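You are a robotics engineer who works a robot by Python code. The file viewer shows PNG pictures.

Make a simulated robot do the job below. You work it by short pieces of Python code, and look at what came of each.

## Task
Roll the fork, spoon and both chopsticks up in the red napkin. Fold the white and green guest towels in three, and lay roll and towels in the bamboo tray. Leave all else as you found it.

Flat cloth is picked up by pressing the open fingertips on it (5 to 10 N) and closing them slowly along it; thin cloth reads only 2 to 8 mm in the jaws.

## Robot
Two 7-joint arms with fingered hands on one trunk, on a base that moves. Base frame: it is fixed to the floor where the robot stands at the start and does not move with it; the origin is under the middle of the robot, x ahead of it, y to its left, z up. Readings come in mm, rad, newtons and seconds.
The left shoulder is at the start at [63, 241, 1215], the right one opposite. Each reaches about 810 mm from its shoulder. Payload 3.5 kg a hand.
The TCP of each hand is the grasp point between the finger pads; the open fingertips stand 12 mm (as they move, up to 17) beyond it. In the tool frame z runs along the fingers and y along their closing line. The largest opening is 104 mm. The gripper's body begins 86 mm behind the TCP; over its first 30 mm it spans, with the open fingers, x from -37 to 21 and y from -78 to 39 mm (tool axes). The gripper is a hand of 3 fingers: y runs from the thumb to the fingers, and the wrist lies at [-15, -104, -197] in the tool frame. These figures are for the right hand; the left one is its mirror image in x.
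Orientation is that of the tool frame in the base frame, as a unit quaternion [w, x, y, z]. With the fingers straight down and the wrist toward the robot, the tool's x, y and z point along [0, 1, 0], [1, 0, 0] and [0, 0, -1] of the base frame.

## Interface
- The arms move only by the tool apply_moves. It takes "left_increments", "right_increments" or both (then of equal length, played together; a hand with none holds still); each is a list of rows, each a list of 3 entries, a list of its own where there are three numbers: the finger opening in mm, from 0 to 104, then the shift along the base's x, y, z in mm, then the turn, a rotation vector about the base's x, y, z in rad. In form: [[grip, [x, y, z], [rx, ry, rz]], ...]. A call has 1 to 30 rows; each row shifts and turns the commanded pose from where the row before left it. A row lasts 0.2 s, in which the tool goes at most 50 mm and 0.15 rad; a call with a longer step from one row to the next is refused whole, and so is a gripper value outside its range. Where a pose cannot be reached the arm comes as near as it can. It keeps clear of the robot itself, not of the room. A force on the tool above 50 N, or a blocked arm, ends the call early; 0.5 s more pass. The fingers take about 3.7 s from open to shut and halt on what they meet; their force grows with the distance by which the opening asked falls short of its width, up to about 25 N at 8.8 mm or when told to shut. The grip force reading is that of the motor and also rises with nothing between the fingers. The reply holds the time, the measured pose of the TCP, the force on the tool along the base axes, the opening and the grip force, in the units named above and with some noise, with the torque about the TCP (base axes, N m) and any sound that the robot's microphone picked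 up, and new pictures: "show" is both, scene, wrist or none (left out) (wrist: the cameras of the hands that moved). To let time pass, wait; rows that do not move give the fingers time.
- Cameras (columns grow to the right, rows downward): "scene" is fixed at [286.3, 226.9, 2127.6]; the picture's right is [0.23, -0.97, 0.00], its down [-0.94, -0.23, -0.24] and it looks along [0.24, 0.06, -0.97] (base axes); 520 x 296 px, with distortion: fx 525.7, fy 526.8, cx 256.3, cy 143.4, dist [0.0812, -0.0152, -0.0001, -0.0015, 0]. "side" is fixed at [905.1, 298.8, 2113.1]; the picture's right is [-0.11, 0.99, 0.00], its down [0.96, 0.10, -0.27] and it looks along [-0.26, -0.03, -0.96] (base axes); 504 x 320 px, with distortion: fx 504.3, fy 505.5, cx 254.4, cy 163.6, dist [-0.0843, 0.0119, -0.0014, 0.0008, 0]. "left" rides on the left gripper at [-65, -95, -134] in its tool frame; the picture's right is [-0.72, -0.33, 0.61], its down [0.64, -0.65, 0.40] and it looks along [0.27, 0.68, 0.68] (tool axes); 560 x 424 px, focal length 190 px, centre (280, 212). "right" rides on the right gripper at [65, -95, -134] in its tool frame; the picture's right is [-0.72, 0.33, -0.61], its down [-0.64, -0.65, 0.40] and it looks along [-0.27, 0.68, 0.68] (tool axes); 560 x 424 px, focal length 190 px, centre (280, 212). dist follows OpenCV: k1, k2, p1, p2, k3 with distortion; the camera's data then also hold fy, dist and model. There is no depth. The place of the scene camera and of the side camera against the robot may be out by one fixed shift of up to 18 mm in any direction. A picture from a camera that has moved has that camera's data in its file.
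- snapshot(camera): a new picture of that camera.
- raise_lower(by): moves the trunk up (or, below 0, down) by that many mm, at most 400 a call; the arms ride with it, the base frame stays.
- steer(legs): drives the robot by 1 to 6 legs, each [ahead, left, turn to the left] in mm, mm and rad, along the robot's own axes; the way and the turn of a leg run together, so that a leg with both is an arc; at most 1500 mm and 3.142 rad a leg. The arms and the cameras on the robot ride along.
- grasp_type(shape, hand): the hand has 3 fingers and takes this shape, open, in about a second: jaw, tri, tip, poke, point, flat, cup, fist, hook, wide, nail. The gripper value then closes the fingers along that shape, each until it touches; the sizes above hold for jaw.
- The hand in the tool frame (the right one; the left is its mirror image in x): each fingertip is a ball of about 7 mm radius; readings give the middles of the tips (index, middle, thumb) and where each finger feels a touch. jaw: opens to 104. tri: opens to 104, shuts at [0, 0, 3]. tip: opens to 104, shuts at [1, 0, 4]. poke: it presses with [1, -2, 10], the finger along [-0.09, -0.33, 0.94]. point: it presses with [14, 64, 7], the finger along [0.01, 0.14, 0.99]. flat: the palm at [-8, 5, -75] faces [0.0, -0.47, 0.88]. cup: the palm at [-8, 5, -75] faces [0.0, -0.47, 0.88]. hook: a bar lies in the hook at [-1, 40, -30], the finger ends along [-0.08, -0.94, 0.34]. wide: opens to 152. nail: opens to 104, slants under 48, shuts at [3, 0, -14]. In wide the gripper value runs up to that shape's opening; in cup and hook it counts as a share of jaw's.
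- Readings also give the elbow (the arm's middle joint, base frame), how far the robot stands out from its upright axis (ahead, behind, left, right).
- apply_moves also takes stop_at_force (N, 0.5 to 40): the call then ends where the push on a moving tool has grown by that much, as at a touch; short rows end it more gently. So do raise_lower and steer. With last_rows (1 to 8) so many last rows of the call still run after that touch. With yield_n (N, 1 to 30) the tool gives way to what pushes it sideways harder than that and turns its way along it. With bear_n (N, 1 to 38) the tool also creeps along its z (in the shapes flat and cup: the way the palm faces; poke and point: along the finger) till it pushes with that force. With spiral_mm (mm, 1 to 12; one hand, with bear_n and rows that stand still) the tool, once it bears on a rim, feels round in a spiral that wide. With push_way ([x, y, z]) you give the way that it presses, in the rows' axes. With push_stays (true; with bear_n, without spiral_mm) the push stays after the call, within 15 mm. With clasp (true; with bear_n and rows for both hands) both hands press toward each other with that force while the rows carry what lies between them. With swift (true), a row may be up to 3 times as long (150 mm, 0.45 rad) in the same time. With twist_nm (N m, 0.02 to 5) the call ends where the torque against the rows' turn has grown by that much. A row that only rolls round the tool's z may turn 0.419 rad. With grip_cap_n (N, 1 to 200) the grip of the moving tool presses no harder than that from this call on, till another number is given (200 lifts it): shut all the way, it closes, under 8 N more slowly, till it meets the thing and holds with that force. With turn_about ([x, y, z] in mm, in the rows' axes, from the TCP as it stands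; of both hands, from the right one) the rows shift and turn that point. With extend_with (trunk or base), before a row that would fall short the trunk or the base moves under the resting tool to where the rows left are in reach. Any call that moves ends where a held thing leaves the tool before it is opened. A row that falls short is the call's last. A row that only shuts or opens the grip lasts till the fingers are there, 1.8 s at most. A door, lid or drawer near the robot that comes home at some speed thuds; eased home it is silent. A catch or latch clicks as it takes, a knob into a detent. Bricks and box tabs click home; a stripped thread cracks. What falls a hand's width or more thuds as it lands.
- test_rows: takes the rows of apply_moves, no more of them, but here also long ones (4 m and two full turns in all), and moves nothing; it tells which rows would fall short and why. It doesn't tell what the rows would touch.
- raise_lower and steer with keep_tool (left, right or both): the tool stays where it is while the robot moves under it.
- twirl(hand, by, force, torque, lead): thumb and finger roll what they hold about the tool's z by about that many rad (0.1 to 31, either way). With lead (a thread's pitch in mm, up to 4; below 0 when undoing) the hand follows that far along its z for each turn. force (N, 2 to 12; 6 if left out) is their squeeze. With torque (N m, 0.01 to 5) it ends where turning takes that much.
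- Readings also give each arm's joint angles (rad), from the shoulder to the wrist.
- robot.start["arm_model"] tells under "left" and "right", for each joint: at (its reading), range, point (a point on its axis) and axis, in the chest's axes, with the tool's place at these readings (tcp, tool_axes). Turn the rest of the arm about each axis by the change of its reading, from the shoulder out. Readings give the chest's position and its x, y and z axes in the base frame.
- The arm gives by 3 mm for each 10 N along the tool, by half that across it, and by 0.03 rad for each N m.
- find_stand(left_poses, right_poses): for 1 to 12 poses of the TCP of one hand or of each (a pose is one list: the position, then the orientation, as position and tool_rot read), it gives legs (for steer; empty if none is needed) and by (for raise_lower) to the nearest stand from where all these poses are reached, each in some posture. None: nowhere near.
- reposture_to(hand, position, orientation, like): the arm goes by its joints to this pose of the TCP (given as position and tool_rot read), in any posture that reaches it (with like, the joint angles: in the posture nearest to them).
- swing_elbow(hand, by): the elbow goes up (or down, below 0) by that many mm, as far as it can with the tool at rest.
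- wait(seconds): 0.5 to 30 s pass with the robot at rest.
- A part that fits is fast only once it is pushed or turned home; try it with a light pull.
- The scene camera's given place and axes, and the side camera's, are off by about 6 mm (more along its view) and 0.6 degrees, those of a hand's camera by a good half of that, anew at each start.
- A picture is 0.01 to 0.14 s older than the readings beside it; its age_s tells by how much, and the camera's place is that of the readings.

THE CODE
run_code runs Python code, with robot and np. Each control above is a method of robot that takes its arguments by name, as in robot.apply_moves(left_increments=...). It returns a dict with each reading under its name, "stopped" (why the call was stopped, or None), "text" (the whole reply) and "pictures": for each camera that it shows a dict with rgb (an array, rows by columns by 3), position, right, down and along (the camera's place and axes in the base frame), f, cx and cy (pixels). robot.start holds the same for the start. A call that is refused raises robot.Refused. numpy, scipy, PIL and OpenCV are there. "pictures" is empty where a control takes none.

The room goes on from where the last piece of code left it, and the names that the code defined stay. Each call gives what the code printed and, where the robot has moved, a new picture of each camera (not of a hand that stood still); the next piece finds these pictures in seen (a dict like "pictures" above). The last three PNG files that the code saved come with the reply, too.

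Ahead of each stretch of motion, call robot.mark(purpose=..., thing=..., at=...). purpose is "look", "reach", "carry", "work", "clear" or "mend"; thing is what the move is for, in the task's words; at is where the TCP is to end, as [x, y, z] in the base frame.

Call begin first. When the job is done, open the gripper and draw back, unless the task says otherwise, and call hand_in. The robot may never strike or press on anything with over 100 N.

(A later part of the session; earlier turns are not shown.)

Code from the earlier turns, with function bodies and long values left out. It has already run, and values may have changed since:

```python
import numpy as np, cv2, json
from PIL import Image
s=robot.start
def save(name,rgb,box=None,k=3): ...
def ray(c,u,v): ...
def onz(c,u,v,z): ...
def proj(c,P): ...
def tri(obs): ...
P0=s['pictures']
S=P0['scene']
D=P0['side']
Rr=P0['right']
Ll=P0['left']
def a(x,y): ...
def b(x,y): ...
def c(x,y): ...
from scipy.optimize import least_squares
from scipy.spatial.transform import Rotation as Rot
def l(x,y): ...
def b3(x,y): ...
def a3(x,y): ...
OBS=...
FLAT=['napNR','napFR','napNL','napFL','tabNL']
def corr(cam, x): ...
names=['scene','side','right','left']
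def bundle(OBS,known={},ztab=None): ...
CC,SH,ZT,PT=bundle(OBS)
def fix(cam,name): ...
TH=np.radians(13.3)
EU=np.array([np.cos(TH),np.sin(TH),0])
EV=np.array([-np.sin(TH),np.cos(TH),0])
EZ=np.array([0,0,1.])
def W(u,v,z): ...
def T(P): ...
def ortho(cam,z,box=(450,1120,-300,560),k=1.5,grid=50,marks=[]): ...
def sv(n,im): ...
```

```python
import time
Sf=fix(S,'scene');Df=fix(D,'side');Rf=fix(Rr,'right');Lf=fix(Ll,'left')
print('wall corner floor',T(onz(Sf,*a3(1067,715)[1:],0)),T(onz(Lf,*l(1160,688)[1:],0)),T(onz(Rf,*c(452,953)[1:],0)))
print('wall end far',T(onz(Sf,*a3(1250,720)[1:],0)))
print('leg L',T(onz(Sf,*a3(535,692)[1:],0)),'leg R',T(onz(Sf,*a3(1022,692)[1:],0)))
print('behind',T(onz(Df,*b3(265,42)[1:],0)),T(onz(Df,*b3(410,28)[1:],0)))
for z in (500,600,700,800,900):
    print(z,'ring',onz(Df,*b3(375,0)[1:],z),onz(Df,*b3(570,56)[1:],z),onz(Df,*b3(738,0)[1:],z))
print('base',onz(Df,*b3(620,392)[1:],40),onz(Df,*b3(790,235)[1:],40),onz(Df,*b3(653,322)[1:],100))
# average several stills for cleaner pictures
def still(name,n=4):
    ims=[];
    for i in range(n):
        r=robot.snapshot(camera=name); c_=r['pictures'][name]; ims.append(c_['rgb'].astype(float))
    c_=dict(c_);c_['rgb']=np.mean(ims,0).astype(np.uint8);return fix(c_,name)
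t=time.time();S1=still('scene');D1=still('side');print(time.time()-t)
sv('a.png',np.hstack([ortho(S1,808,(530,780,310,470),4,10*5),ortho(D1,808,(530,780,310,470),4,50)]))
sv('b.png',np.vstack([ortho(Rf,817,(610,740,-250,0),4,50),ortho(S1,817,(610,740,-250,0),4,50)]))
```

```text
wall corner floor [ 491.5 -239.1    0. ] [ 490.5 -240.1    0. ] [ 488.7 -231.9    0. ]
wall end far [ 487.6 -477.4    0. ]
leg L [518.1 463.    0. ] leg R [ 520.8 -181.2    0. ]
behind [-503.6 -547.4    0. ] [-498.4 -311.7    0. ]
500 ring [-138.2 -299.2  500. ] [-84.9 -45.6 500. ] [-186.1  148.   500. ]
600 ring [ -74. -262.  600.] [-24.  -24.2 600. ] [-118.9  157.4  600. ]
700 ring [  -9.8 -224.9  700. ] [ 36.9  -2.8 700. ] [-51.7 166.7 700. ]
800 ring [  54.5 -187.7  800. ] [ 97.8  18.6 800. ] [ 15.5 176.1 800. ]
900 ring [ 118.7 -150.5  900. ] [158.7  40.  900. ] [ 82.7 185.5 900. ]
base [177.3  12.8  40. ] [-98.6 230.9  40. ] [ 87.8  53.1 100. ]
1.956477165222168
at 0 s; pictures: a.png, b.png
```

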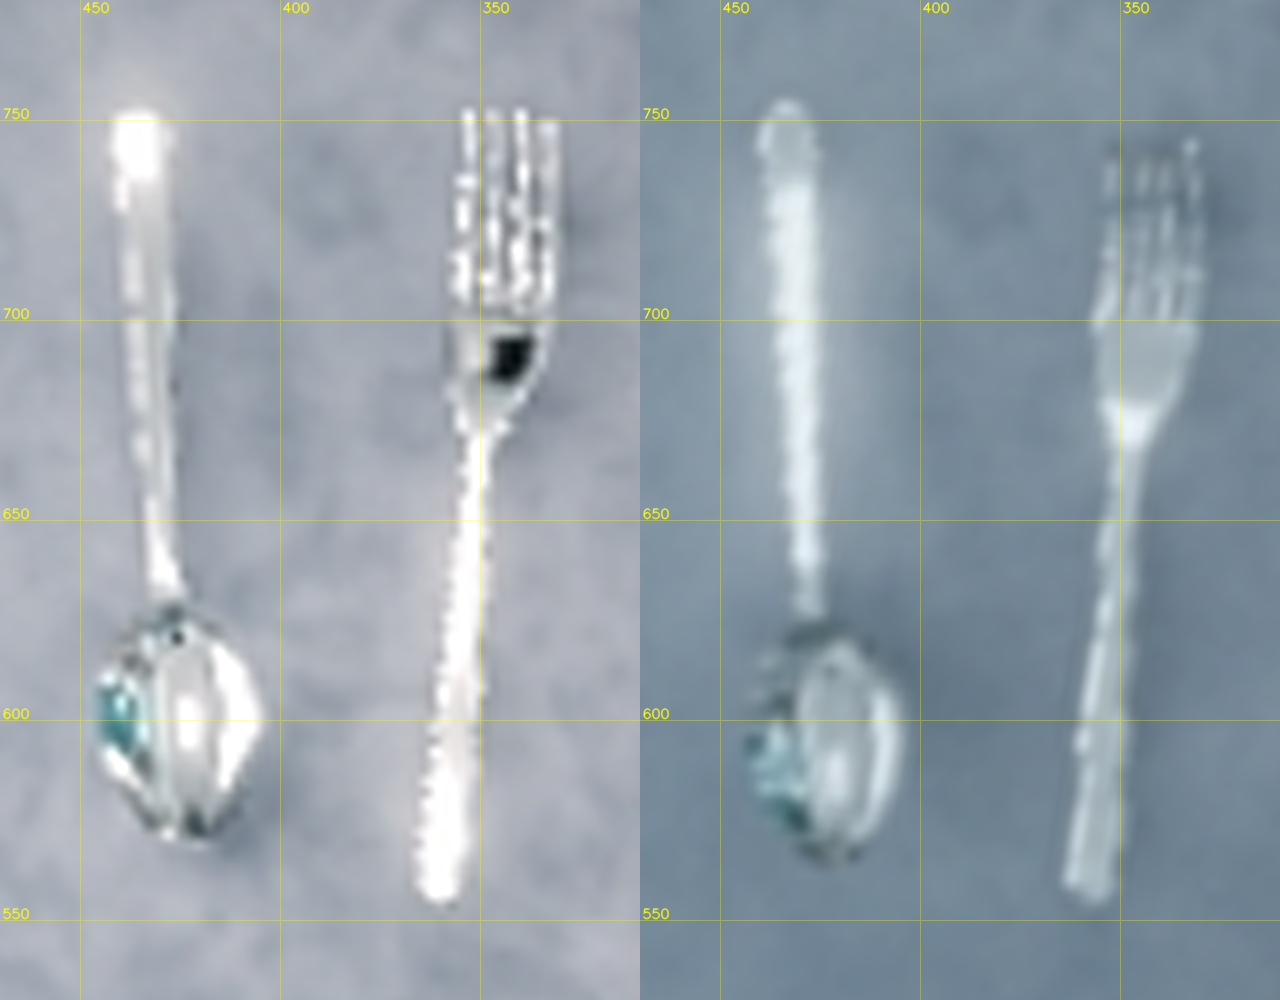

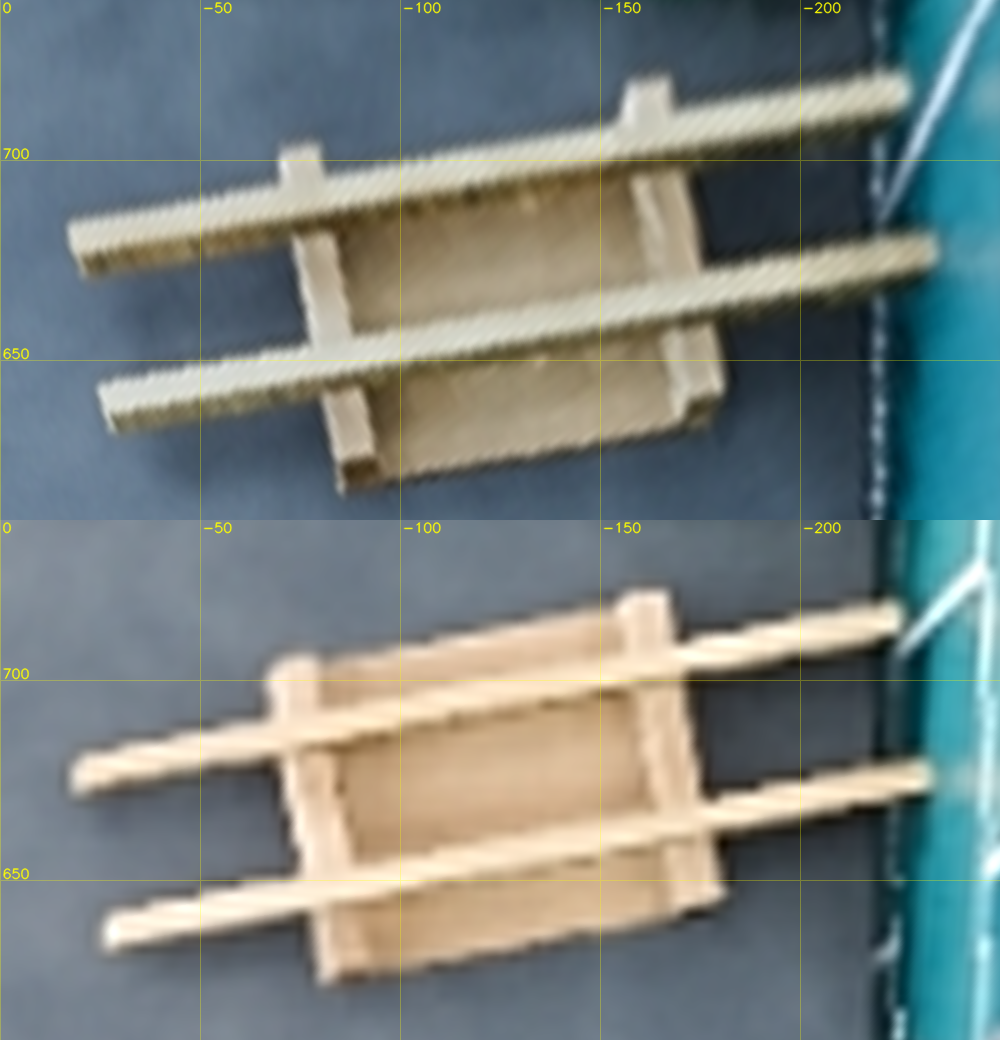

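```python
R0=np.array([[0,1,0],[1,0,0],[0,0,-1.]]).T
def ORI(yaw=0,lean=0,side=0):
    # degrees, table axes; lean>0: body tips away from the robot (about the hand's own left axis); side: about own forward axis
    return (Rot.from_euler('z',TH+np.radians(yaw))*Rot.from_euler('y',np.radians(lean))*Rot.from_euler('x',np.radians(side))).as_matrix()@R0
def q2m(q): return Rot.from_quat([q[1],q[2],q[3],q[0]]).as_matrix()
def m2q(M): q=Rot.from_matrix(M).as_quat(); return [float(q[3]),float(q[0]),float(q[1]),float(q[2])]
AM=s['arm_model']
def fk(h,q):
    m=AM[h];R=np.eye(3);t=np.zeros(3);pts=[]
    for i in range(7):
        p=np.array(m['point'][i]);ax=np.array(m['axis'][i]);ax=ax/np.linalg.norm(ax)
        pts.append(R@p+t)
        Ri=Rot.from_rotvec(ax*(q[i]-m['at'][i])).as_matrix()
        t=R@(p-Ri@p)+t;R=R@Ri
    return R@np.array(m['tcp'])+t,R@np.array(m['tool_axes']).T,np.array(pts)
def chest(bu,bv,hd=0,dz=0):
    Rz=Rot.from_euler('z',TH+np.radians(hd)).as_matrix()
    return W(bu,bv,0)+Rz@np.array([41,0,1217+dz]),Rz@np.array(s['chest axes']).T
def ik(h,P,M,ch,q0=None,w=0.3):
    cp,cR=ch;m=AM[h];lo,hi=np.array(m['range']).T
    q0=np.array(q0 if q0 is not None else m['at']);Pl=cR.T@(P-cp);Ml=cR.T@M
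    def f(q):
        p,R,_=fk(h,q);return np.r_[p-Pl,200*Rot.from_matrix(R@Ml.T).as_rotvec(),w*(q-q0)]
    o=least_squares(f,np.clip(q0,lo+.03,hi-.03),bounds=(lo+.02,hi-.02))
    p,R,pts=fk(h,o.x)
    return o.x,float(np.linalg.norm(o.fun[:6])),np.array([T(cR@x+cp) for x in pts])
np.set_printoptions(precision=2,suppress=True,linewidth=170)
for bu,dz in((230,0),(230,80),(270,0)):
    ch=chest(bu,170,0,dz);print('stand',bu,dz)
    for h,(u,v,z),o in [('left',(640,431,815),(-87,0)),('left',(655,351,815),(-94,0)),('left',(600,165,820),(0,0)),('left',(540,230,812),(0,0)),
        ('left',(600,220,820),(0,-35)),('left',(620,220,830),(0,45)),('left',(620,220,830),(0,70)),('left',(700,220,830),(0,70)),
        ('right',(676,-125,820),(10.6,0)),('right',(620,110,830),(0,70)),('right',(754,-205,830),(0,0)),('right',(900,0,830),(0,0)),('right',(1040,-45,812),(0,-25)),('left',(1020,400,830),(0,-20))]:
        q,e,pts=ik(h,W(u,v,z),ORI(*o),ch)
        print(h,(u,v,z),o,'err %.1f'%e,q,'elb',pts[3].round(),'wr',pts[5].round())
```

```text
stand 230 0
left (640, 431, 815) (-87, 0) err 0.0 [ 0.33  0.42  0.01  1.68  1.09 -1.77 -1.31] elb [377. 533. 951.] wr [ 650.  536. 1012.]
left (655, 351, 815) (-94, 0) err 0.0 [ 0.43  0.27 -0.13  1.64  0.97 -1.79 -1.3 ] elb [407. 486. 945.] wr [ 677.  454. 1012.]
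left (600, 165, 820) (0, 0) err 0.0 [-0.11 -0.35 -0.59  1.98 -0.68 -1.34  0.36] elb [250. 291. 939.] wr [ 496.  180. 1017.]
left (540, 230, 812) (0, 0) err 0.0 [-0.43 -0.33 -0.49  2.26 -0.63 -1.19  0.16] elb [165. 301. 962.] wr [ 436.  245. 1009.]
left (600, 220, 820) (0, -35) err 0.0 [-0.58 -0.38 -0.37  2.02 -1.2  -0.22  0.7 ] elb [134. 289. 986.] wr [401. 235. 922.]
left (620, 220, 830) (0, 45) err 0.0 [ 0.73  0.09 -0.75  1.5   0.59 -1.99  0.82] elb [483. 417. 980.] wr [ 686.  235. 1043.]
left (620, 220, 830) (0, 70) err 0.0 [ 0.98 -0.04 -0.83  0.82  0.92 -1.99  0.66] elb [ 532.  378. 1034.] wr [770. 235. 996.]
left (700, 220, 830) (0, 70) err 174.6 [-1.13  2.55  0.75  1.78  2.12 -0.73  0.93] elb [ 545.  564. 1277.] wr [ 686.  390. 1109.]
right (676, -125, 820) (10.6, 0) err 0.0 [ 0.15  0.8  -0.3   2.02  0.55 -1.1   0.38] elb [ 325. -280.  999.] wr [ 576. -159. 1017.]
right (620, 110, 830) (0, 70) err 0.0 [ 0.98  0.   -0.86  0.85  0.96 -1.99  0.67] elb [ 533.  -49. 1033.] wr [770.  95. 996.]
right (754, -205, 830) (0, 0) err 0.0 [ 0.37  0.72 -0.21  1.67  0.6  -1.13  0.25] elb [ 375. -264.  997.] wr [ 650. -220. 1027.]
right (900, 0, 830) (0, 0) err 0.0 [ 0.96  0.17 -0.62  0.96  0.29 -1.04  0.44] elb [ 531. -105. 1033.] wr [ 796.  -15. 1027.]
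right (1040, -45, 812) (0, -25) err 47.1 [ 1.18  0.05 -0.86  0.2  -0.18 -0.12  1.04] elb [ 563.  -64. 1082.] wr [815. -59. 960.]
left (1020, 400, 830) (0, -20) err 26.0 [ 1.21  0.07 -0.72  0.2   0.39 -0.22  0.34] elb [ 569.  412. 1094.] wr [826. 413. 983.]
stand 230 80
left (640, 431, 815) (-87, 0) err 0.0 [ 0.3   0.34  0.01  1.44  0.98 -1.62 -1.53] elb [ 371.  512. 1021.] wr [ 650.  536. 1012.]
left (655, 351, 815) (-94, 0) err 0.0 [ 0.39  0.21 -0.12  1.4   0.88 -1.63 -1.52] elb [ 398.  469. 1017.] wr [ 677.  454. 1012.]
left (600, 165, 820) (0, 0) err 0.0 [-0.17 -0.38 -0.46  1.76 -0.7  -1.04  0.4 ] elb [ 237.  286. 1024.] wr [ 496.  180. 1017.]
left (540, 230, 812) (0, 0) err 0.0 [-0.46 -0.38 -0.33  2.01 -0.58 -0.88  0.15] elb [ 162.  290. 1048.] wr [ 436.  245. 1009.]
left (600, 220, 820) (0, -35) err 0.0 [-0.48 -0.38 -0.23  1.7   0.74  0.18 -1.16] elb [ 159.  292. 1049.] wr [401. 235. 922.]
left (620, 220, 830) (0, 45) err 0.0 [ 0.49 -0.24 -0.29  1.28 -0.06 -1.84  0.35] elb [ 423.  332. 1034.] wr [ 686.  235. 1043.]
left (620, 220, 830) (0, 70) err 5.5 [ 1.04 -0.27 -0.31  0.2   0.29 -1.67  0.33] elb [ 536.  321. 1142.] wr [ 763.  238. 1000.]
left (700, 220, 830) (0, 70) err 50.0 [ 1.16 -0.19 -1.08  0.2   1.09 -1.52  0.38] elb [ 550.  330. 1159.] wr [ 789.  256. 1034.]
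right (676, -125, 820) (10.6, 0) err 0.0 [ 0.21  0.83 -0.57  1.79  0.45 -0.81  0.5 ] elb [ 334. -284. 1084.] wr [ 576. -159. 1017.]
right (620, 110, 830) (0, 70) err 3.6 [ 1.05 -0.23 -0.6   0.2   0.59 -1.66  0.34] elb [ 538.   15. 1141.] wr [766.  93. 999.]
right (754, -205, 830) (0, 0) err 0.0 [ 0.38  0.72 -0.4   1.45  0.58 -0.85  0.29] elb [ 377. -260. 1074.] wr [ 650. -220. 1027.]
right (900, 0, 830) (0, 0) err 0.0 [ 0.99  0.06 -0.65  0.55  0.29 -0.72  0.41] elb [ 537.  -72. 1118.] wr [ 796.  -15. 1027.]
right (1040, -45, 812) (0, -25) err 85.6 [ 1.05  0.02 -0.42  0.2  -1.2  -0.08  1.61] elb [ 548.  -64. 1134.] wr [786. -59. 987.]
left (1020, 400, 830) (0, -20) err 61.2 [ 1.1   0.07 -0.85  0.2  -0.12 -0.11  0.97] elb [ 553.  411. 1142.] wr [ 795.  411. 1001.]
stand 270 0
left (640, 431, 815) (-87, 0) err 0.0 [ 0.19  0.47  0.04  1.84  1.14 -1.74 -1.26] elb [377. 547. 948.] wr [ 650.  536. 1012.]
left (655, 351, 815) (-94, 0) err 0.0 [ 0.3   0.31 -0.13  1.81  1.01 -1.79 -1.24] elb [412. 500. 937.] wr [ 677.  454. 1012.]
left (600, 165, 820) (0, 0) err 0.0 [-0.25 -0.33 -0.67  2.07 -0.75 -1.32  0.38] elb [251. 295. 946.] wr [ 496.  180. 1017.]
left (540, 230, 812) (0, 0) err 0.0 [-0.63 -0.35 -0.53  2.33 -0.68 -1.07  0.13] elb [160. 293. 994.] wr [ 436.  245. 1009.]
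left (600, 220, 820) (0, -35) err 0.0 [-0.41  0.11 -0.76  2.06 -1.37 -0.78  1.2 ] elb [197. 425. 943.] wr [401. 235. 922.]
left (620, 220, 830) (0, 45) err 0.0 [ 0.7   0.18 -0.86  1.68  0.7  -1.99  0.98] elb [512. 444. 974.] wr [ 686.  235. 1043.]
left (620, 220, 830) (0, 70) err 0.0 [ 0.91  0.1  -0.96  1.13  1.1  -1.99  0.87] elb [ 557.  417. 1013.] wr [770. 235. 996.]
left (700, 220, 830) (0, 70) err 4.7 [ 1.2  -0.27 -0.36  0.2   0.4  -1.82  0.35] elb [ 598.  321. 1103.] wr [844. 237. 999.]
right (676, -125, 820) (10.6, 0) err 0.0 [-0.04  0.8  -0.18  2.15  0.51 -1.11  0.38] elb [ 326. -283.  999.] wr [ 576. -159. 1017.]
right (620, 110, 830) (0, 70) err 0.0 [ 0.91  0.13 -0.97  1.15  1.12 -1.99  0.86] elb [ 557.  -86. 1013.] wr [770.  95. 996.]
right (754, -205, 830) (0, 0) err 0.0 [ 0.19  0.72 -0.09  1.83  0.59 -1.16  0.26] elb [ 376. -267.  989.] wr [ 650. -220. 1027.]
right (900, 0, 830) (0, 0) err 0.0 [ 0.83  0.25 -0.62  1.25  0.26 -1.17  0.52] elb [ 541. -130. 1005.] wr [ 796.  -15. 1027.]
right (1040, -45, 812) (0, -25) err 11.9 [ 1.16  0.05 -0.88  0.2  -0.07 -0.12  0.95] elb [ 601.  -65. 1077.] wr [850. -60. 950.]
left (1020, 400, 830) (0, -20) err 0.0 [ 1.02 -0.1   0.4   0.55 -0.13 -0.43 -0.29] elb [ 584.  392. 1049.] wr [854. 415. 980.]
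at 0 s; pictures: none, as the robot has not moved
```

```python
for px in[(283,423),(255,350),(222,275),(236,301)]:
    print(px,[T(onz(Lf,*px,z)).round() for z in(0,100,800)])
print(T(onz(Df,*b3(1495,250)[1:],0)))
from scipy.interpolate import PchipInterpolator
ST=dict(s)
def upd(r):
    for k,v in r.items():
        if k not in('pictures',): ST[k]=v
    return r
def cur(h): return np.array(ST[h+'_position'],float),q2m(ST[h+'_tool_rot'])
GR={'left':104.,'right':104.}
def rep(r,hs=('left','right')):
    print('t',r.get('time'),'stopped',r.get('stopped'))
    for h in hs:
        if h+'_position' not in r: continue
        M=Rot.from_euler('z',-TH).as_matrix()@q2m(r[h+'_tool_rot'])@R0.T
        print(' ',h,T(r[h+'_position']).round(1),'ypr',np.degrees(Rot.from_matrix(M).as_euler('ZYX')).round(1),'F',T(r[h+'_wrist_force']).round(1),'gap',r[h+'_finger_gap'],'gf',r[h+'_grip_force'],'elb',T(r[h+'_elbow']).round(),'tips',r[h+'_fingertips'])
    known=('time','left_position','left_tool_rot','left_wrist','left_finger_gap','left_grip_force','left_shape','left_fingertips','left_joint','left_elbow','right_position','right_tool_rot','right_wrist','right_finger_gap','right_grip_force','right_shape','right_fingertips','right_joint','right_elbow','trunk travel','robot x','stands out','chest')
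    for ln in r['text'].split('\n'):
        if ln and not ln.startswith(known): print('  |',ln)
def plan(wp,step=42,astep=.125,ease=True,start=None):
    # wp: {hand:[(uvz, ori tuple/matrix/None, grip/None),...]}; equal counts; one flowing path
    hs=list(wp);n=len(wp[hs[0]]);K={}
    for h in hs:
        p,M=cur(h) if start is None else start[h];Ps=[p];Ms=[M];Gs=[GR[h]]
        for (x,o,g) in wp[h]:
            Ps.append(Ps[-1] if x is None else W(*x));Ms.append(Ms[-1] if o is None else (o if isinstance(o,np.ndarray) and o.shape==(3,3) else ORI(*o)));Gs.append(Gs[-1] if g is None else g)
        K[h]=(np.array(Ps),Ms,Gs)
    cost=np.array([max(max(np.linalg.norm(K[h][0][i+1]-K[h][0][i])/step,Rot.from_matrix(K[h][1][i+1]@K[h][1][i].T).magnitude()/astep,.3) for h in hs) for i in range(n)])
    ss=np.r_[0,np.cumsum(cost)];N=int(np.ceil(ss[-1]+(1.2 if ease else 0)))
    while True:
        w=np.ones(N)
        if ease and N>=3: w[0]=.55;w[-1]=.35
        if ease and N>=6: w[1]=.9;w[-2]=.75
        tt=np.r_[0,np.cumsum(w)]/w.sum()*ss[-1];out={};ok=True
        for h in hs:
            Ps,Ms,Gs=K[h];TP=np.array([T(p) for p in Ps])
            pp=np.array([W(*x) for x in PchipInterpolator(ss,TP)(tt)])
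            RR=[]
            for t in tt:
                i=min(np.searchsorted(ss,t,side='right')-1,n-1);f=(t-ss[i])/cost[i]
                RR.append(Rot.from_rotvec(f*Rot.from_matrix(Ms[i+1]@Ms[i].T).as_rotvec()).as_matrix()@Ms[i])
            rows=[]
            for j in range(N):
                i=min(max(np.searchsorted(ss,(tt[j]+tt[j+1])/2,side='right')-1,0),n-1)
                d=pp[j+1]-pp[j];rv=Rot.from_matrix(RR[j+1]@RR[j].T).as_rotvec()
                if np.linalg.norm(d)>min(49.5,step*1.2) or np.linalg.norm(rv)>.148: ok=False
                rows.append([float(Gs[i+1]),d.round(2).tolist(),rv.round(5).tolist()])
            out[h+'_increments']=rows
        if ok: return out
        N+=1
def play(rows,**kw):
    n=len(next(iter(rows.values())));k=int(np.ceil(n/30));m=int(np.ceil(n/k))
    for i in range(0,n,m):
        r=upd(robot.apply_moves(**{a_:b_[i:i+m] for a_,b_ in rows.items()},**kw))
        for a_,b_ in rows.items(): GR[a_.split('_')[0]]=b_[min(i+m,n)-1][0]
        if r['stopped']: break
    return r
def go(left=None,right=None,step=42,astep=.125,ease=True,quiet=False,**kw):
    wp={h:w for h,w in(('left',left),('right',right)) if w}
    r=play(plan(wp,step,astep,ease),**kw)
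    if not quiet: rep(r,list(wp))
    return r
def test(left=None,right=None):
    wp={h:w for h,w in(('left',left),('right',right)) if w}
    rows=plan(wp,ease=False);n=len(next(iter(rows.values())))
    if n>30:
        k=int(np.ceil(n/30))
        for a_ in rows:
            o=[]
            for i in range(0,n,k):
                ch=rows[a_][i:i+k];R_=Rot.identity()
                for x in ch: R_=Rot.from_rotvec(x[2])*R_
                o.append([ch[-1][0],np.sum([x[1] for x in ch],0).tolist(),R_.as_rotvec().tolist()])
            rows[a_]=o
    print(n,'rows:',robot.test_rows(**rows)['text'])
def mark(p,t,x): robot.mark(purpose=p,thing=t,at=[round(float(v),1) for v in W(*x)])
Z3=[0,0,0]
print(robot.find_stand(left_poses=[list(W(640,431,815))+m2q(ORI(-87)),list(W(600,220,820))+m2q(ORI(0,-30)),list(W(620,220,830))+m2q(ORI(0,60))],right_poses=[list(W(676,-120,820))+m2q(ORI(10.6)),list(W(620,110,830))+m2q(ORI(0,60))])['text'])
```

```text
(283, 423) [array([ 425., 1397.,    0.]), array([ 410., 1313.,  100.]), array([302., 726., 800.])]
(255, 350) [array([ 804., 1399.,    0.]), array([ 755., 1315.,  100.]), array([414., 726., 800.])]
(222, 275) [array([1543., 1449.,    0.]), array([1430., 1361.,  100.]), array([634., 741., 800.])]
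(236, 301) [array([1204., 1403.,    0.]), array([1120., 1319.,  100.]), array([533., 728., 800.])]
[  84.47 1338.27    0.  ]
legs: [[300.0, 150.0, 0.0], [0.0, 0.0, 0.262]]
by: 0.0
at 0 s; pictures: scene, side
```

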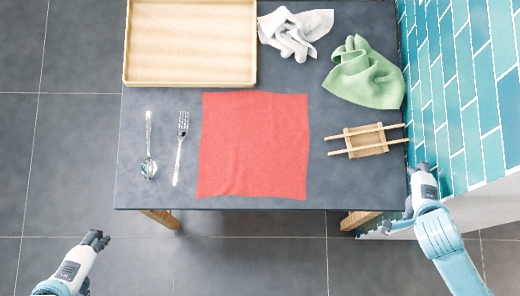

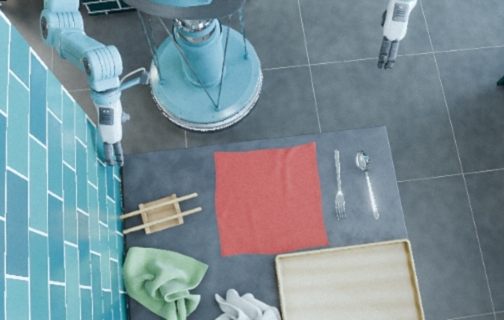

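```python
d=W(265,195,0)[:2]-np.array(ST['robot x, y, heading'][:2]);th=TH+0.002
al=Rot.from_euler('z',-th/2+0.002).as_matrix()[:2,:2]@d/np.sinc(th/2/np.pi)
print(al,th)
mark('reach','fork, spoon and chopsticks',(808,129,953))
r=upd(robot.steer(legs=[[float(al[0]),float(al[1]),float(th)]]));rep(r)
print(r['robot x, y, heading'],T(r['robot x, y, heading'][:2]+[0]),r['stands out'],r['chest position'])
```

```text
[239.03 225.86] 0.23412879051524585
t 2.5 stopped None
  left [ 500.7  751.1 1001.8] ypr [0. 0. 0.] F [-0.3  0.1 -0.1] gap 103.5 gf 0.0 elb [ 186.  654. 1051.] tips [[-5.6, 58.2, 2.2], [10.1, 59.0, 4.0], [0.0, -58.9, 2.4]]
  right [807.5 133.8 953.1] ypr [-0.1 -0.   0.2] F [-0.  -0.2  0.2] gap 103.7 gf 0.0 elb [ 544.  -62. 1006.] tips [[6.3, 57.8, 2.6], [-11.1, 59.7, 3.9], [0.5, -59.4, 2.4]]
[208.8, 256.4, 0.234] [262.18 201.49   0.  ] [620.0, 240.0, 610.0, 320.0] [252.8, 266.2, 1217.1]
at 2 s; pictures: scene, right, left, side
```

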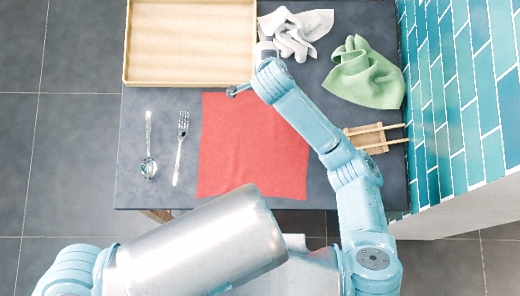

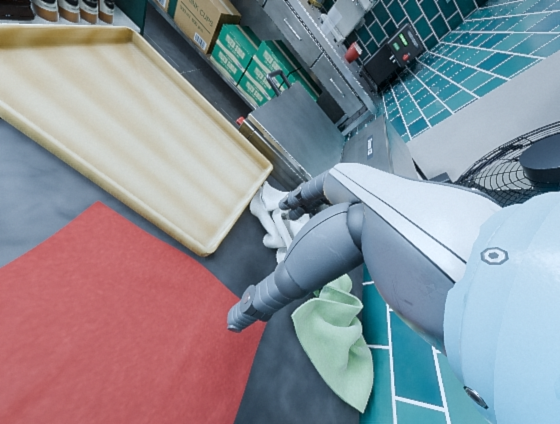

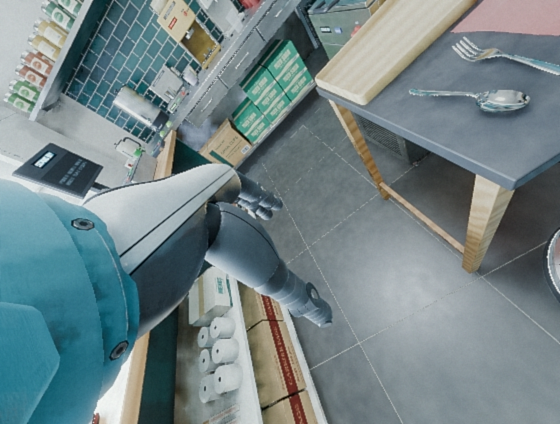

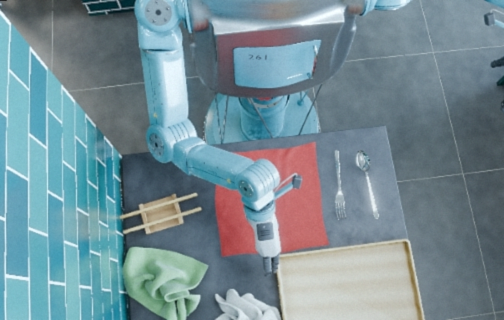

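```python
L2=dict(seen['left']);L2['name']='left';R2=dict(seen['right']);R2['name']='right'
save('a.png',L2['rgb'],(300,0,560,200),5)
save('b.png',R2['rgb'],(0,0,400,424),3)
```

```text
at 2 s; pictures: a.png, b.png
```

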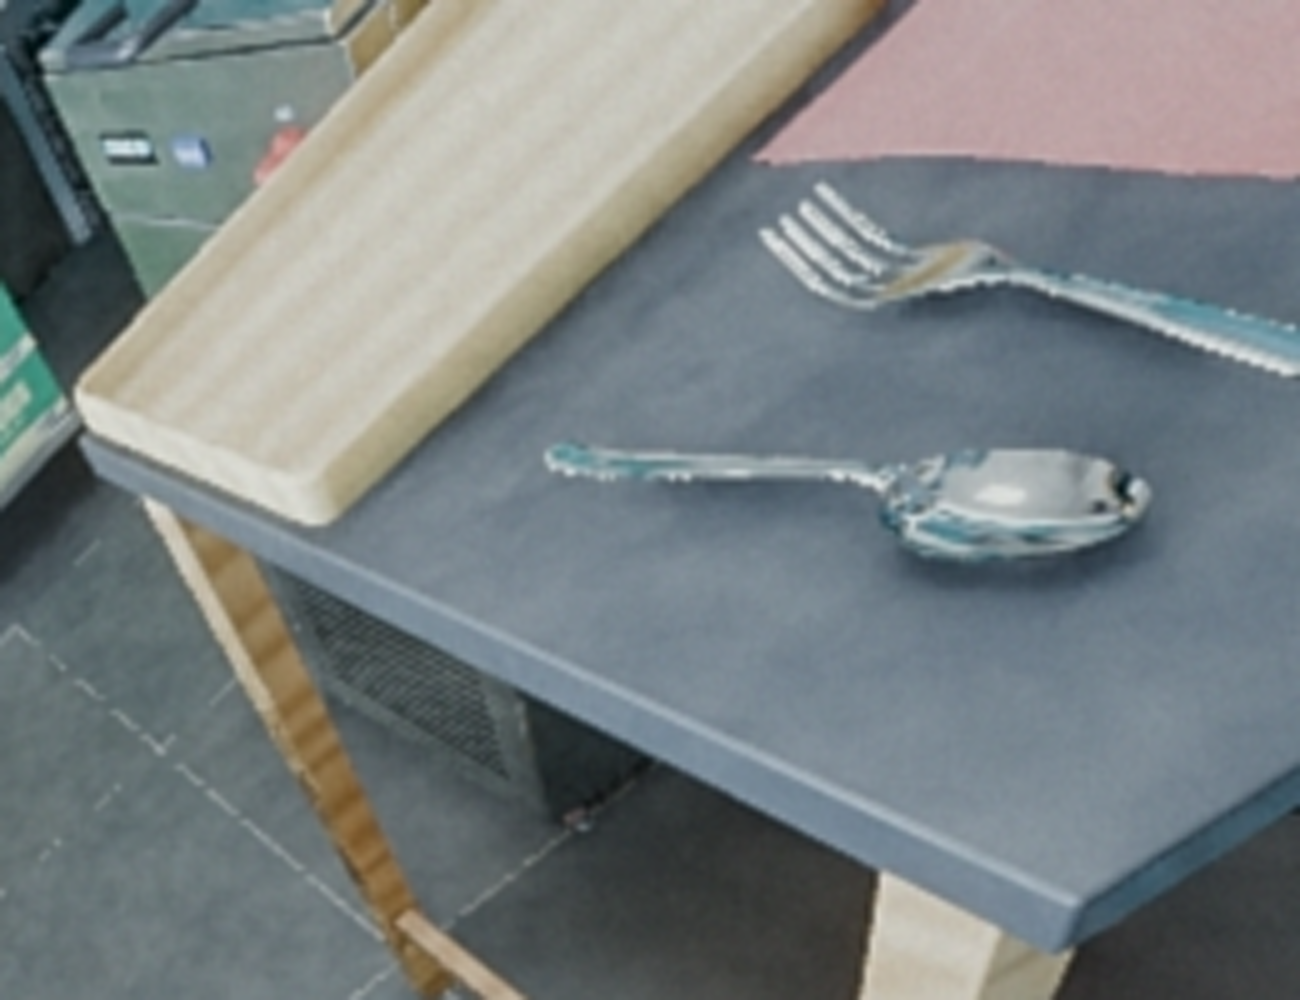

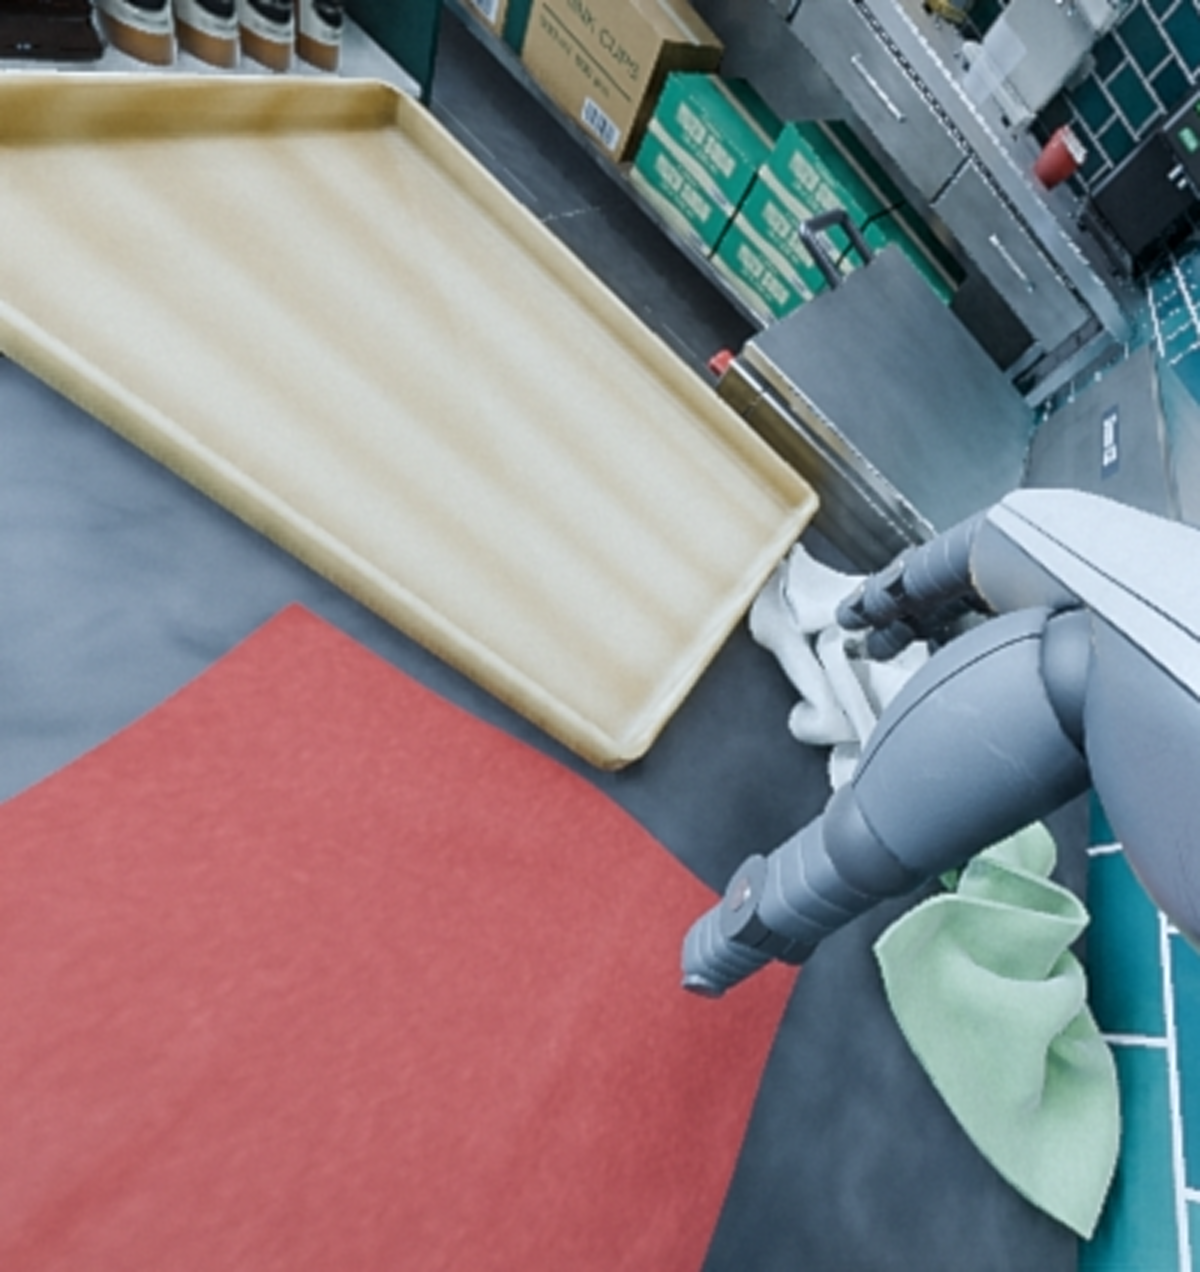

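```python
def l2(x,y):return (L2,300+(x+.5)/5-.5,(y+.5)/5-.5)
def r2(x,y):return (R2,(x+.5)/3-.5,(y+.5)/3-.5)
OBS['napFL']+=[l2(750,161),r2(296,602)]
OBS['tabNL']+=[l2(1076,900)]
OBS['spoonend']+=[l2(545,457)]
OBS['gcorner']+=[r2(874,947)];OBS['gcorner2']+=[r2(1090,1240)]
OBS['trayNR']+=[r2(628,752)]
CC,SH,ZT,PT=bundle(OBS)
for k in PT: print(k,T(PT[k]))
S1=fix(dict(S,rgb=S1['rgb']),'scene');D1=fix(dict(D,rgb=D1['rgb']),'side');L2f=fix(L2,'left');R2f=fix(R2,'right')
sv('a.png',np.hstack([ortho(S1,815,(530,780,310,470),4,50),ortho(D1,815,(530,780,310,470),4,50)]))
def online(cam,px,A,B):
    # point of the pixel's ray in the vertical plane through A,B (u,v)
    p,r=ray(cam,*px);A=W(*A,0);B=W(*B,0);n=np.cross(B-A,EZ);return T(p+r*((A-p)@n)/(r@n))
for px in[(560,459),(650,463),(750,467),(830,470),(875,476),(1150,495)]: print('spoon',online(L2f,l2(*px)[1:],(750,435.5),(570,425)))
for px in[(790,210),(900,272),(1010,272),(1080,289),(1150,310),(1290,348)]: print('fork',online(L2f,l2(*px)[1:],(750,342.5),(555,359)))
print('tray far',T(tri([(R2f,*r2(812,498)[1:]),(fix(Ll,'left'),*l(255,363)[1:])])[0]),T(tri([(R2f,*r2(390,85)[1:]),(L2f,*l2(80,392)[1:])])[0]))
```

```text
cost 21.32741460011468 zt 797.5089357894097 shift [-5.3  -1.89  0.29]
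scene [ 2.72 -0.25  5.72] [0.35, -0.09, -0.08]
side [ 2.06 -2.61 -2.42] [0.62, 0.16, -0.27]
right [1.68 2.57 1.93] [-0.09, 0.09, -0.16]
left [-4.12  3.58 -1.18] [-0.25, 0.03, -0.11]
napNR [521.41  27.62 799.74]
napFR [804.75  19.73 799.65]
napNL [523.62 308.1  799.35]
napFL [807.92 300.62 799.38]
tabNL [500.67 510.55 797.43]
ch1L [677.15 -20.14 815.22]
ch2L [637.55 -27.63 814.91]
ch1R [ 715.68 -226.32  818.26]
ch2R [ 675.9  -233.56  819.18]
gcorner [824.12 -16.53 808.75]
gcorner2 [ 755.96 -215.31  813.73]
wc [897.79  -3.94 816.68]
forkend [555.41 361.77 803.  ]
spoonend [757.11 439.05 798.58]
floor1 [ 490.93 -123.46   -0.27]
trayNR [823.29 160.21 829.11]
trayNL [824.08 502.91 825.18]
spoon [755.29 435.81 794.93]
spoon [713.03 433.34 801.98]
spoon [673.76 431.05 808.71]
spoon [646.93 429.49 813.39]
spoon [633.19 428.69 814.12]
spoon [566.4  424.79 823.27]
fork [748.66 342.61 818.46]
fork [703.63 346.42 801.91]
fork [666.69 349.55 808.09]
fork [645.12 351.37 806.2 ]
fork [624.98 353.08 803.25]
fork [589.29 356.1  799.1 ]
tray far [1062.03  163.43  827.72] [1063.64  499.68  826.88]
at 2 s; pictures: a.png
```

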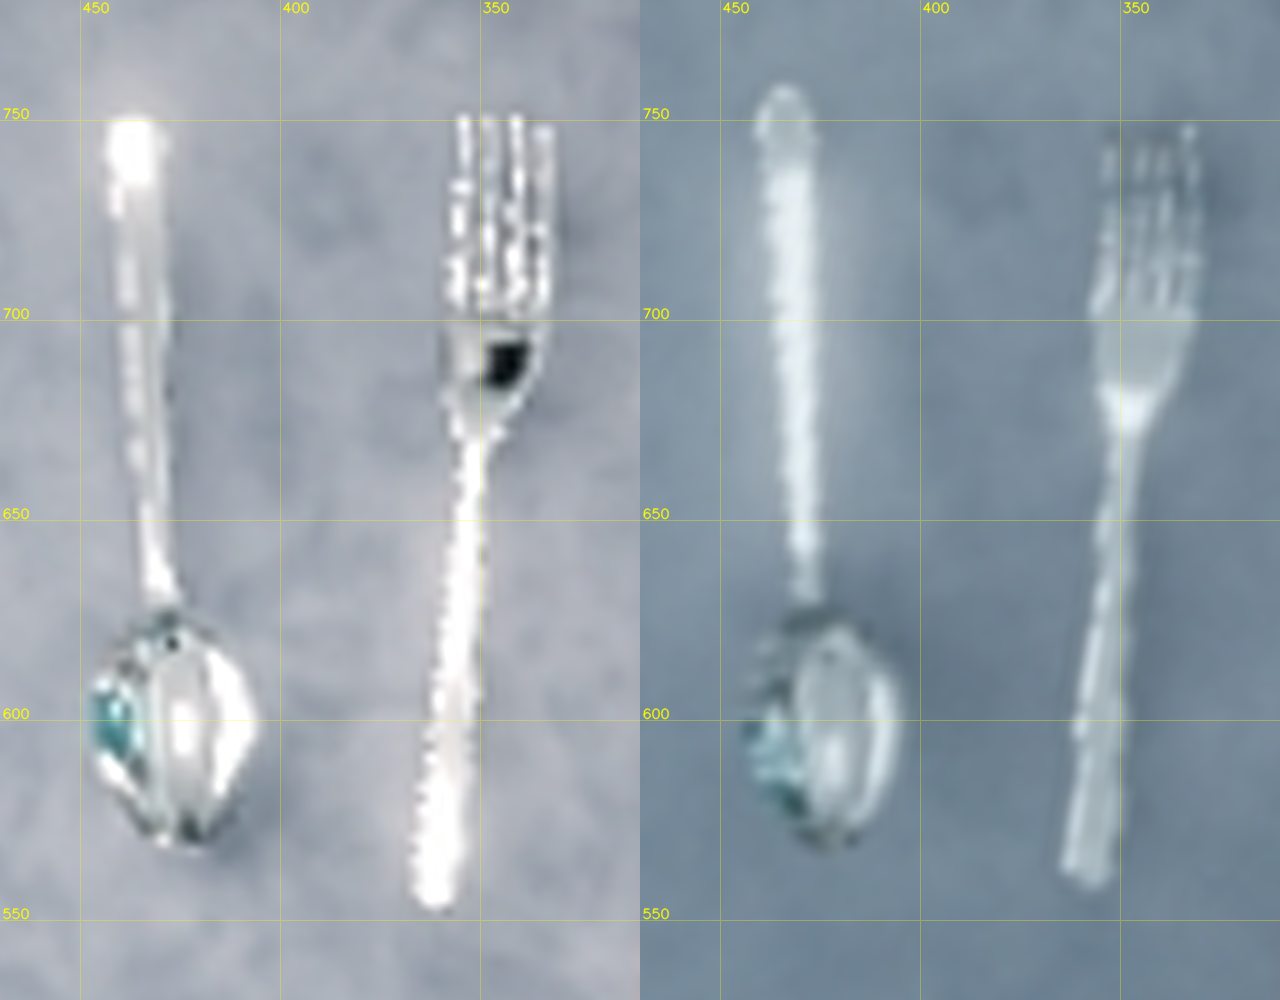

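```python
Lw=[((590,520,950),(-50,0),36),((650,353,865),(-95.3,0),36)]
Rw=[((730,0,925),(6,0,-7),66),((680,-105,872),(10.7,0,-12),66)]
test(Lw,Rw)
mark('reach','chopsticks and fork',(680,-105,872))
r=go(Lw,Rw,stop_at_force=None) if False else go(Lw,Rw)
print(r['left_joint angles'],r['right_joint angles'])
```

```text
14 rows: every row is in reach
left fingertips at the last pose, as now bent (base frame): [[553.0, 434.0, 862.0], [570.0, 436.0, 861.0], [543.0, 551.0, 863.0]]
right fingertips at the last pose, as now bent (base frame): [[737.0, 82.0, 868.0], [744.0, 67.0, 871.0], [632.0, 30.0, 870.0]]
t 4.5 stopped stopped in row 9 (right hand): the arm was blocked (forearm on something outside); the commanded pose is now the measured one
  left [579.5 547.8 958.5] ypr [-43.6   0.3   0. ] F [ 0.4 -0.1 -0.7] gap 35.1 gf 0.0 elb [ 259.  697. 1066.] tips [[-6.3, 24.9, 4.0], [11.0, 24.5, 3.3], [-0.7, -25.9, 3.0]]
  right [738.   19.2 930.9] ypr [ 5.5 -0.3 -6.1] F [ 0.2 -0.   0.1] gap 67.5 gf 0.1 elb [ 480. -179.  994.] tips [[6.5, 39.5, 4.0], [-10.4, 40.7, 4.9], [0.4, -40.7, 2.8]]
  | left joints allow a turn about the tool's z of: [3.491, -0.349]
  | right joints allow a turn about the tool's z of: [0.349, -3.84]
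  | the right forearm leant on something, up to 20 N
  | stops so far: 1
  | stopped in row 9 (right hand): the arm was blocked (forearm on something outside); the commanded pose is now the measured one
[-0.452, 0.944, 0.679, 2.372, 1.443, -1.342, -0.384] [0.639, 0.534, -0.63, 2.169, 0.319, -1.731, 0.649]
at 4 s; pictures: scene, right, left, side
```

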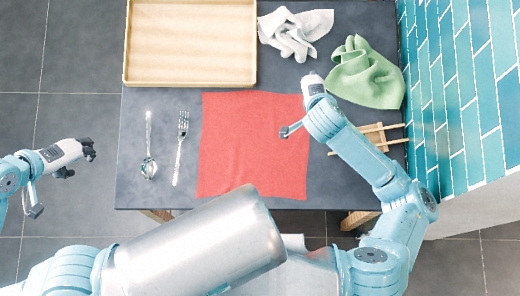

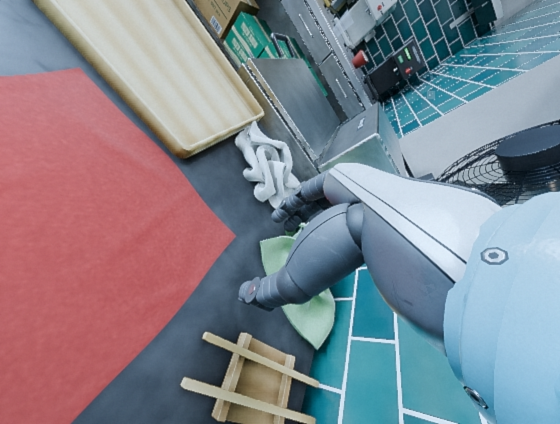

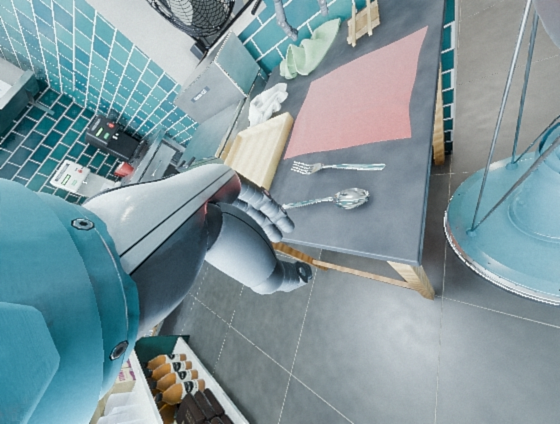

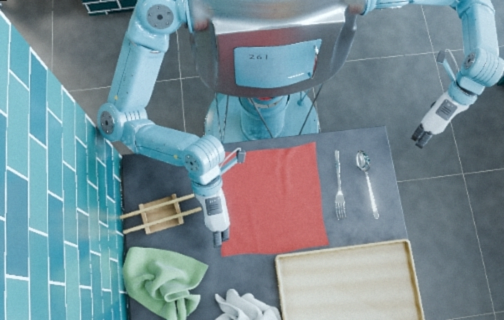

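```python
def chnow(): return np.array(ST['chest position'],float),np.array(ST['chest axes']).T
def jac(h,q):
    p,R,_=fk(h,q);J=np.zeros((6,7))
    for i in range(7):
        d=np.zeros(7);d[i]=1e-5;p2,R2_,_=fk(h,q+d)
        J[:3,i]=(p2-p)/1e-5;J[3:,i]=200*Rot.from_matrix(R2_@R.T).as_rotvec()/1e-5
    return J
def follow(h,q,poses,ch=None):
    cp,cR=ch or chnow();q=np.array(q,float);lo,hi=np.array(AM[h]['range']).T;out=[]
    for P,M in poses:
        Pl=cR.T@(P-cp);Ml=cR.T@M
        for it in range(4):
            p,R,pts=fk(h,q);e=np.r_[Pl-p,200*Rot.from_matrix(Ml@R.T).as_rotvec()]
            J=jac(h,q);dq=J.T@np.linalg.solve(J@J.T+4*np.eye(6),e)
            sat=((q+dq)<lo+.02)|((q+dq)>hi-.02)
            if sat.any(): J[:,sat]=0;dq=J.T@np.linalg.solve(J@J.T+4*np.eye(6),e)
            q=np.clip(q+dq,lo+.02,hi-.02)
        p,R,pts=fk(h,q);out.append((q.copy(),np.linalg.norm(Pl-p),np.array([T(cR@x+cp) for x in pts])))
    return out
def lerp(a_,b_,n):
    rv=Rot.from_matrix(b_[1]@a_[1].T).as_rotvec()
    return [(a_[0]+(b_[0]-a_[0])*f,Rot.from_rotvec(rv*f).as_matrix()@a_[1]) for f in np.linspace(0,1,n+1)[1:]]
for h,p0 in(('right',(807.5,133.8,953.1)),('left',(500.7,751.1,1001.8))):
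    o=follow(h,s[h+'_joint angles'],lerp((W(*p0),ORI()),cur(h),10))
    print(h,o[-1][0],o[-1][2][3],'real',ST[h+'_joint angles'],T(ST[h+'_elbow']))
def wallclear(pts):
    # least distance of upper arm, forearm axis to the wall block u>490, v<-238
    X=np.vstack([np.linspace(pts[1],pts[3],10),np.linspace(pts[3],pts[5],10)])
    return np.min(np.hypot(np.maximum(490-X[:,0],0),np.maximum(X[:,1]+238,0)))
def manifold(h,q,P,M,n=40,st=.1):
    q=follow(h,q,[(P,M)]*3)[-1][0];res=[];lo,hi=np.array(AM[h]['range']).T
    for sg in(1,-1):
        qq=q.copy();prev=None
        for i in range(n):
            nv=np.linalg.svd(jac(h,qq))[2][-1]
            nv=nv*(sg*np.sign(nv[1]) if prev is None else np.sign(nv@prev));prev=nv
            q2=qq+st*nv
            if (q2<lo+.02).any() or (q2>hi-.02).any(): break
            qq,e,pts=follow(h,q2,[(P,M)])[-1];res.append((sg*(i+1),qq,pts))
    return sorted(res,key=lambda x:x[0])
for nm,(P,M) in(('now',cur('right')),('chop',(W(675,-120,820),ORI(10.7,0,-12)))):
    print(nm)
    q=follow('right',ST['right_joint angles'],lerp(cur('right'),(P,M),8))[-1]
    print(' min-norm',q[0],q[2][3],wallclear(q[2]))
    for i,qq,pts in manifold('right',q[0],P,M,18)[::3]: print('  ',i,qq,pts[3].round(),round(wallclear(pts)))
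```

```text
right [ 0.61  0.49 -0.58  2.17  0.29 -1.75  0.6 ] [ 475.44 -167.21  985.05] real [0.639, 0.534, -0.63, 2.169, 0.319, -1.731, 0.649] [ 479.65 -179.15  994.  ]
left [-0.45  0.94  0.68  2.37  1.44 -1.35 -0.38] [ 258.95  697.65 1065.16] real [-0.452, 0.944, 0.679, 2.372, 1.443, -1.342, -0.384] [ 259.31  697.04 1066.  ]
now
 min-norm [ 0.64  0.53 -0.63  2.17  0.32 -1.73  0.65] [ 479.76 -177.42  994.03] 61.434098848633944
   -17 [ 0.37 -0.37  0.03  2.17 -0.35 -1.71 -0.37] [424.  69. 949.] 253
   -14 [ 0.37 -0.19 -0.08  2.17 -0.24 -1.77 -0.19] [429.  21. 936.] 253
   -11 [ 0.4  -0.02 -0.18  2.17 -0.11 -1.8  -0.01] [436. -27. 933.] 218
   -8 [ 0.44  0.14 -0.29  2.17  0.01 -1.81  0.18] [446. -73. 939.] 171
   -5 [ 0.49  0.3  -0.4   2.17  0.13 -1.8   0.36] [ 458. -117.  954.] 126
   -2 [ 0.57  0.44 -0.53  2.17  0.25 -1.76  0.54] [ 471. -155.  976.] 85
   2 [ 0.72  0.61 -0.74  2.17  0.38 -1.69  0.75] [ 489. -196. 1014.] 42
   5 [ 0.85  0.71 -0.91  2.17  0.47 -1.63  0.9 ] [ 502. -219. 1047.] 19
   8 [ 1.01  0.79 -1.1   2.17  0.53 -1.56  1.02] [ 514. -234. 1080.] 4
   11 [ 1.17  0.83 -1.29  2.17  0.59 -1.49  1.13] [ 525. -243. 1112.] 0
   14 [ 1.35  0.85 -1.5   2.17  0.63 -1.42  1.24] [ 534. -247. 1144.] 0
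   17 [ 1.52  0.85 -1.7   2.17  0.67 -1.34  1.34] [ 543. -246. 1175.] 0
chop
 min-norm [ 0.1   1.   -0.46  2.17  0.3  -1.11  0.62] [ 347.94 -285.35 1041.25] 52.101646196608506
   -18 [ 0.01 -0.04  0.3   2.17  0.14 -1.39 -0.54] [320. -36. 912.] 124
   -15 [-0.04  0.14  0.19  2.17  0.19 -1.36 -0.34] [307. -87. 917.] 124
   -12 [-0.06  0.33  0.08  2.17  0.23 -1.32 -0.14] [ 302. -138.  930.] 117
   -9 [-0.07  0.51 -0.03  2.17  0.27 -1.27  0.06] [ 305. -185.  951.] 100
   -6 [-0.05  0.69 -0.15  2.17  0.29 -1.22  0.26] [ 315. -228.  979.] 82
   -3 [ 0.    0.86 -0.29  2.17  0.3  -1.16  0.45] [ 330. -261. 1010.] 65
   1 [ 0.14  1.04 -0.53  2.17  0.3  -1.1   0.67] [ 354. -291. 1051.] 49
   4 [ 0.28  1.13 -0.73  2.17  0.29 -1.06  0.8 ] [ 371. -304. 1076.] 37
   7 [ 0.45  1.2  -0.94  2.17  0.28 -1.04  0.91] [ 385. -310. 1096.] 28
   10 [ 0.64  1.23 -1.15  2.17  0.27 -1.01  1.  ] [ 398. -314. 1113.] 21
   13 [ 0.83  1.25 -1.37  2.17  0.26 -1.    1.08] [ 409. -316. 1127.] 16
   16 [ 1.02  1.26 -1.59  2.17  0.25 -0.98  1.15] [ 420. -316. 1140.] 13
at 4 s; pictures: none, as the robot has not moved
```

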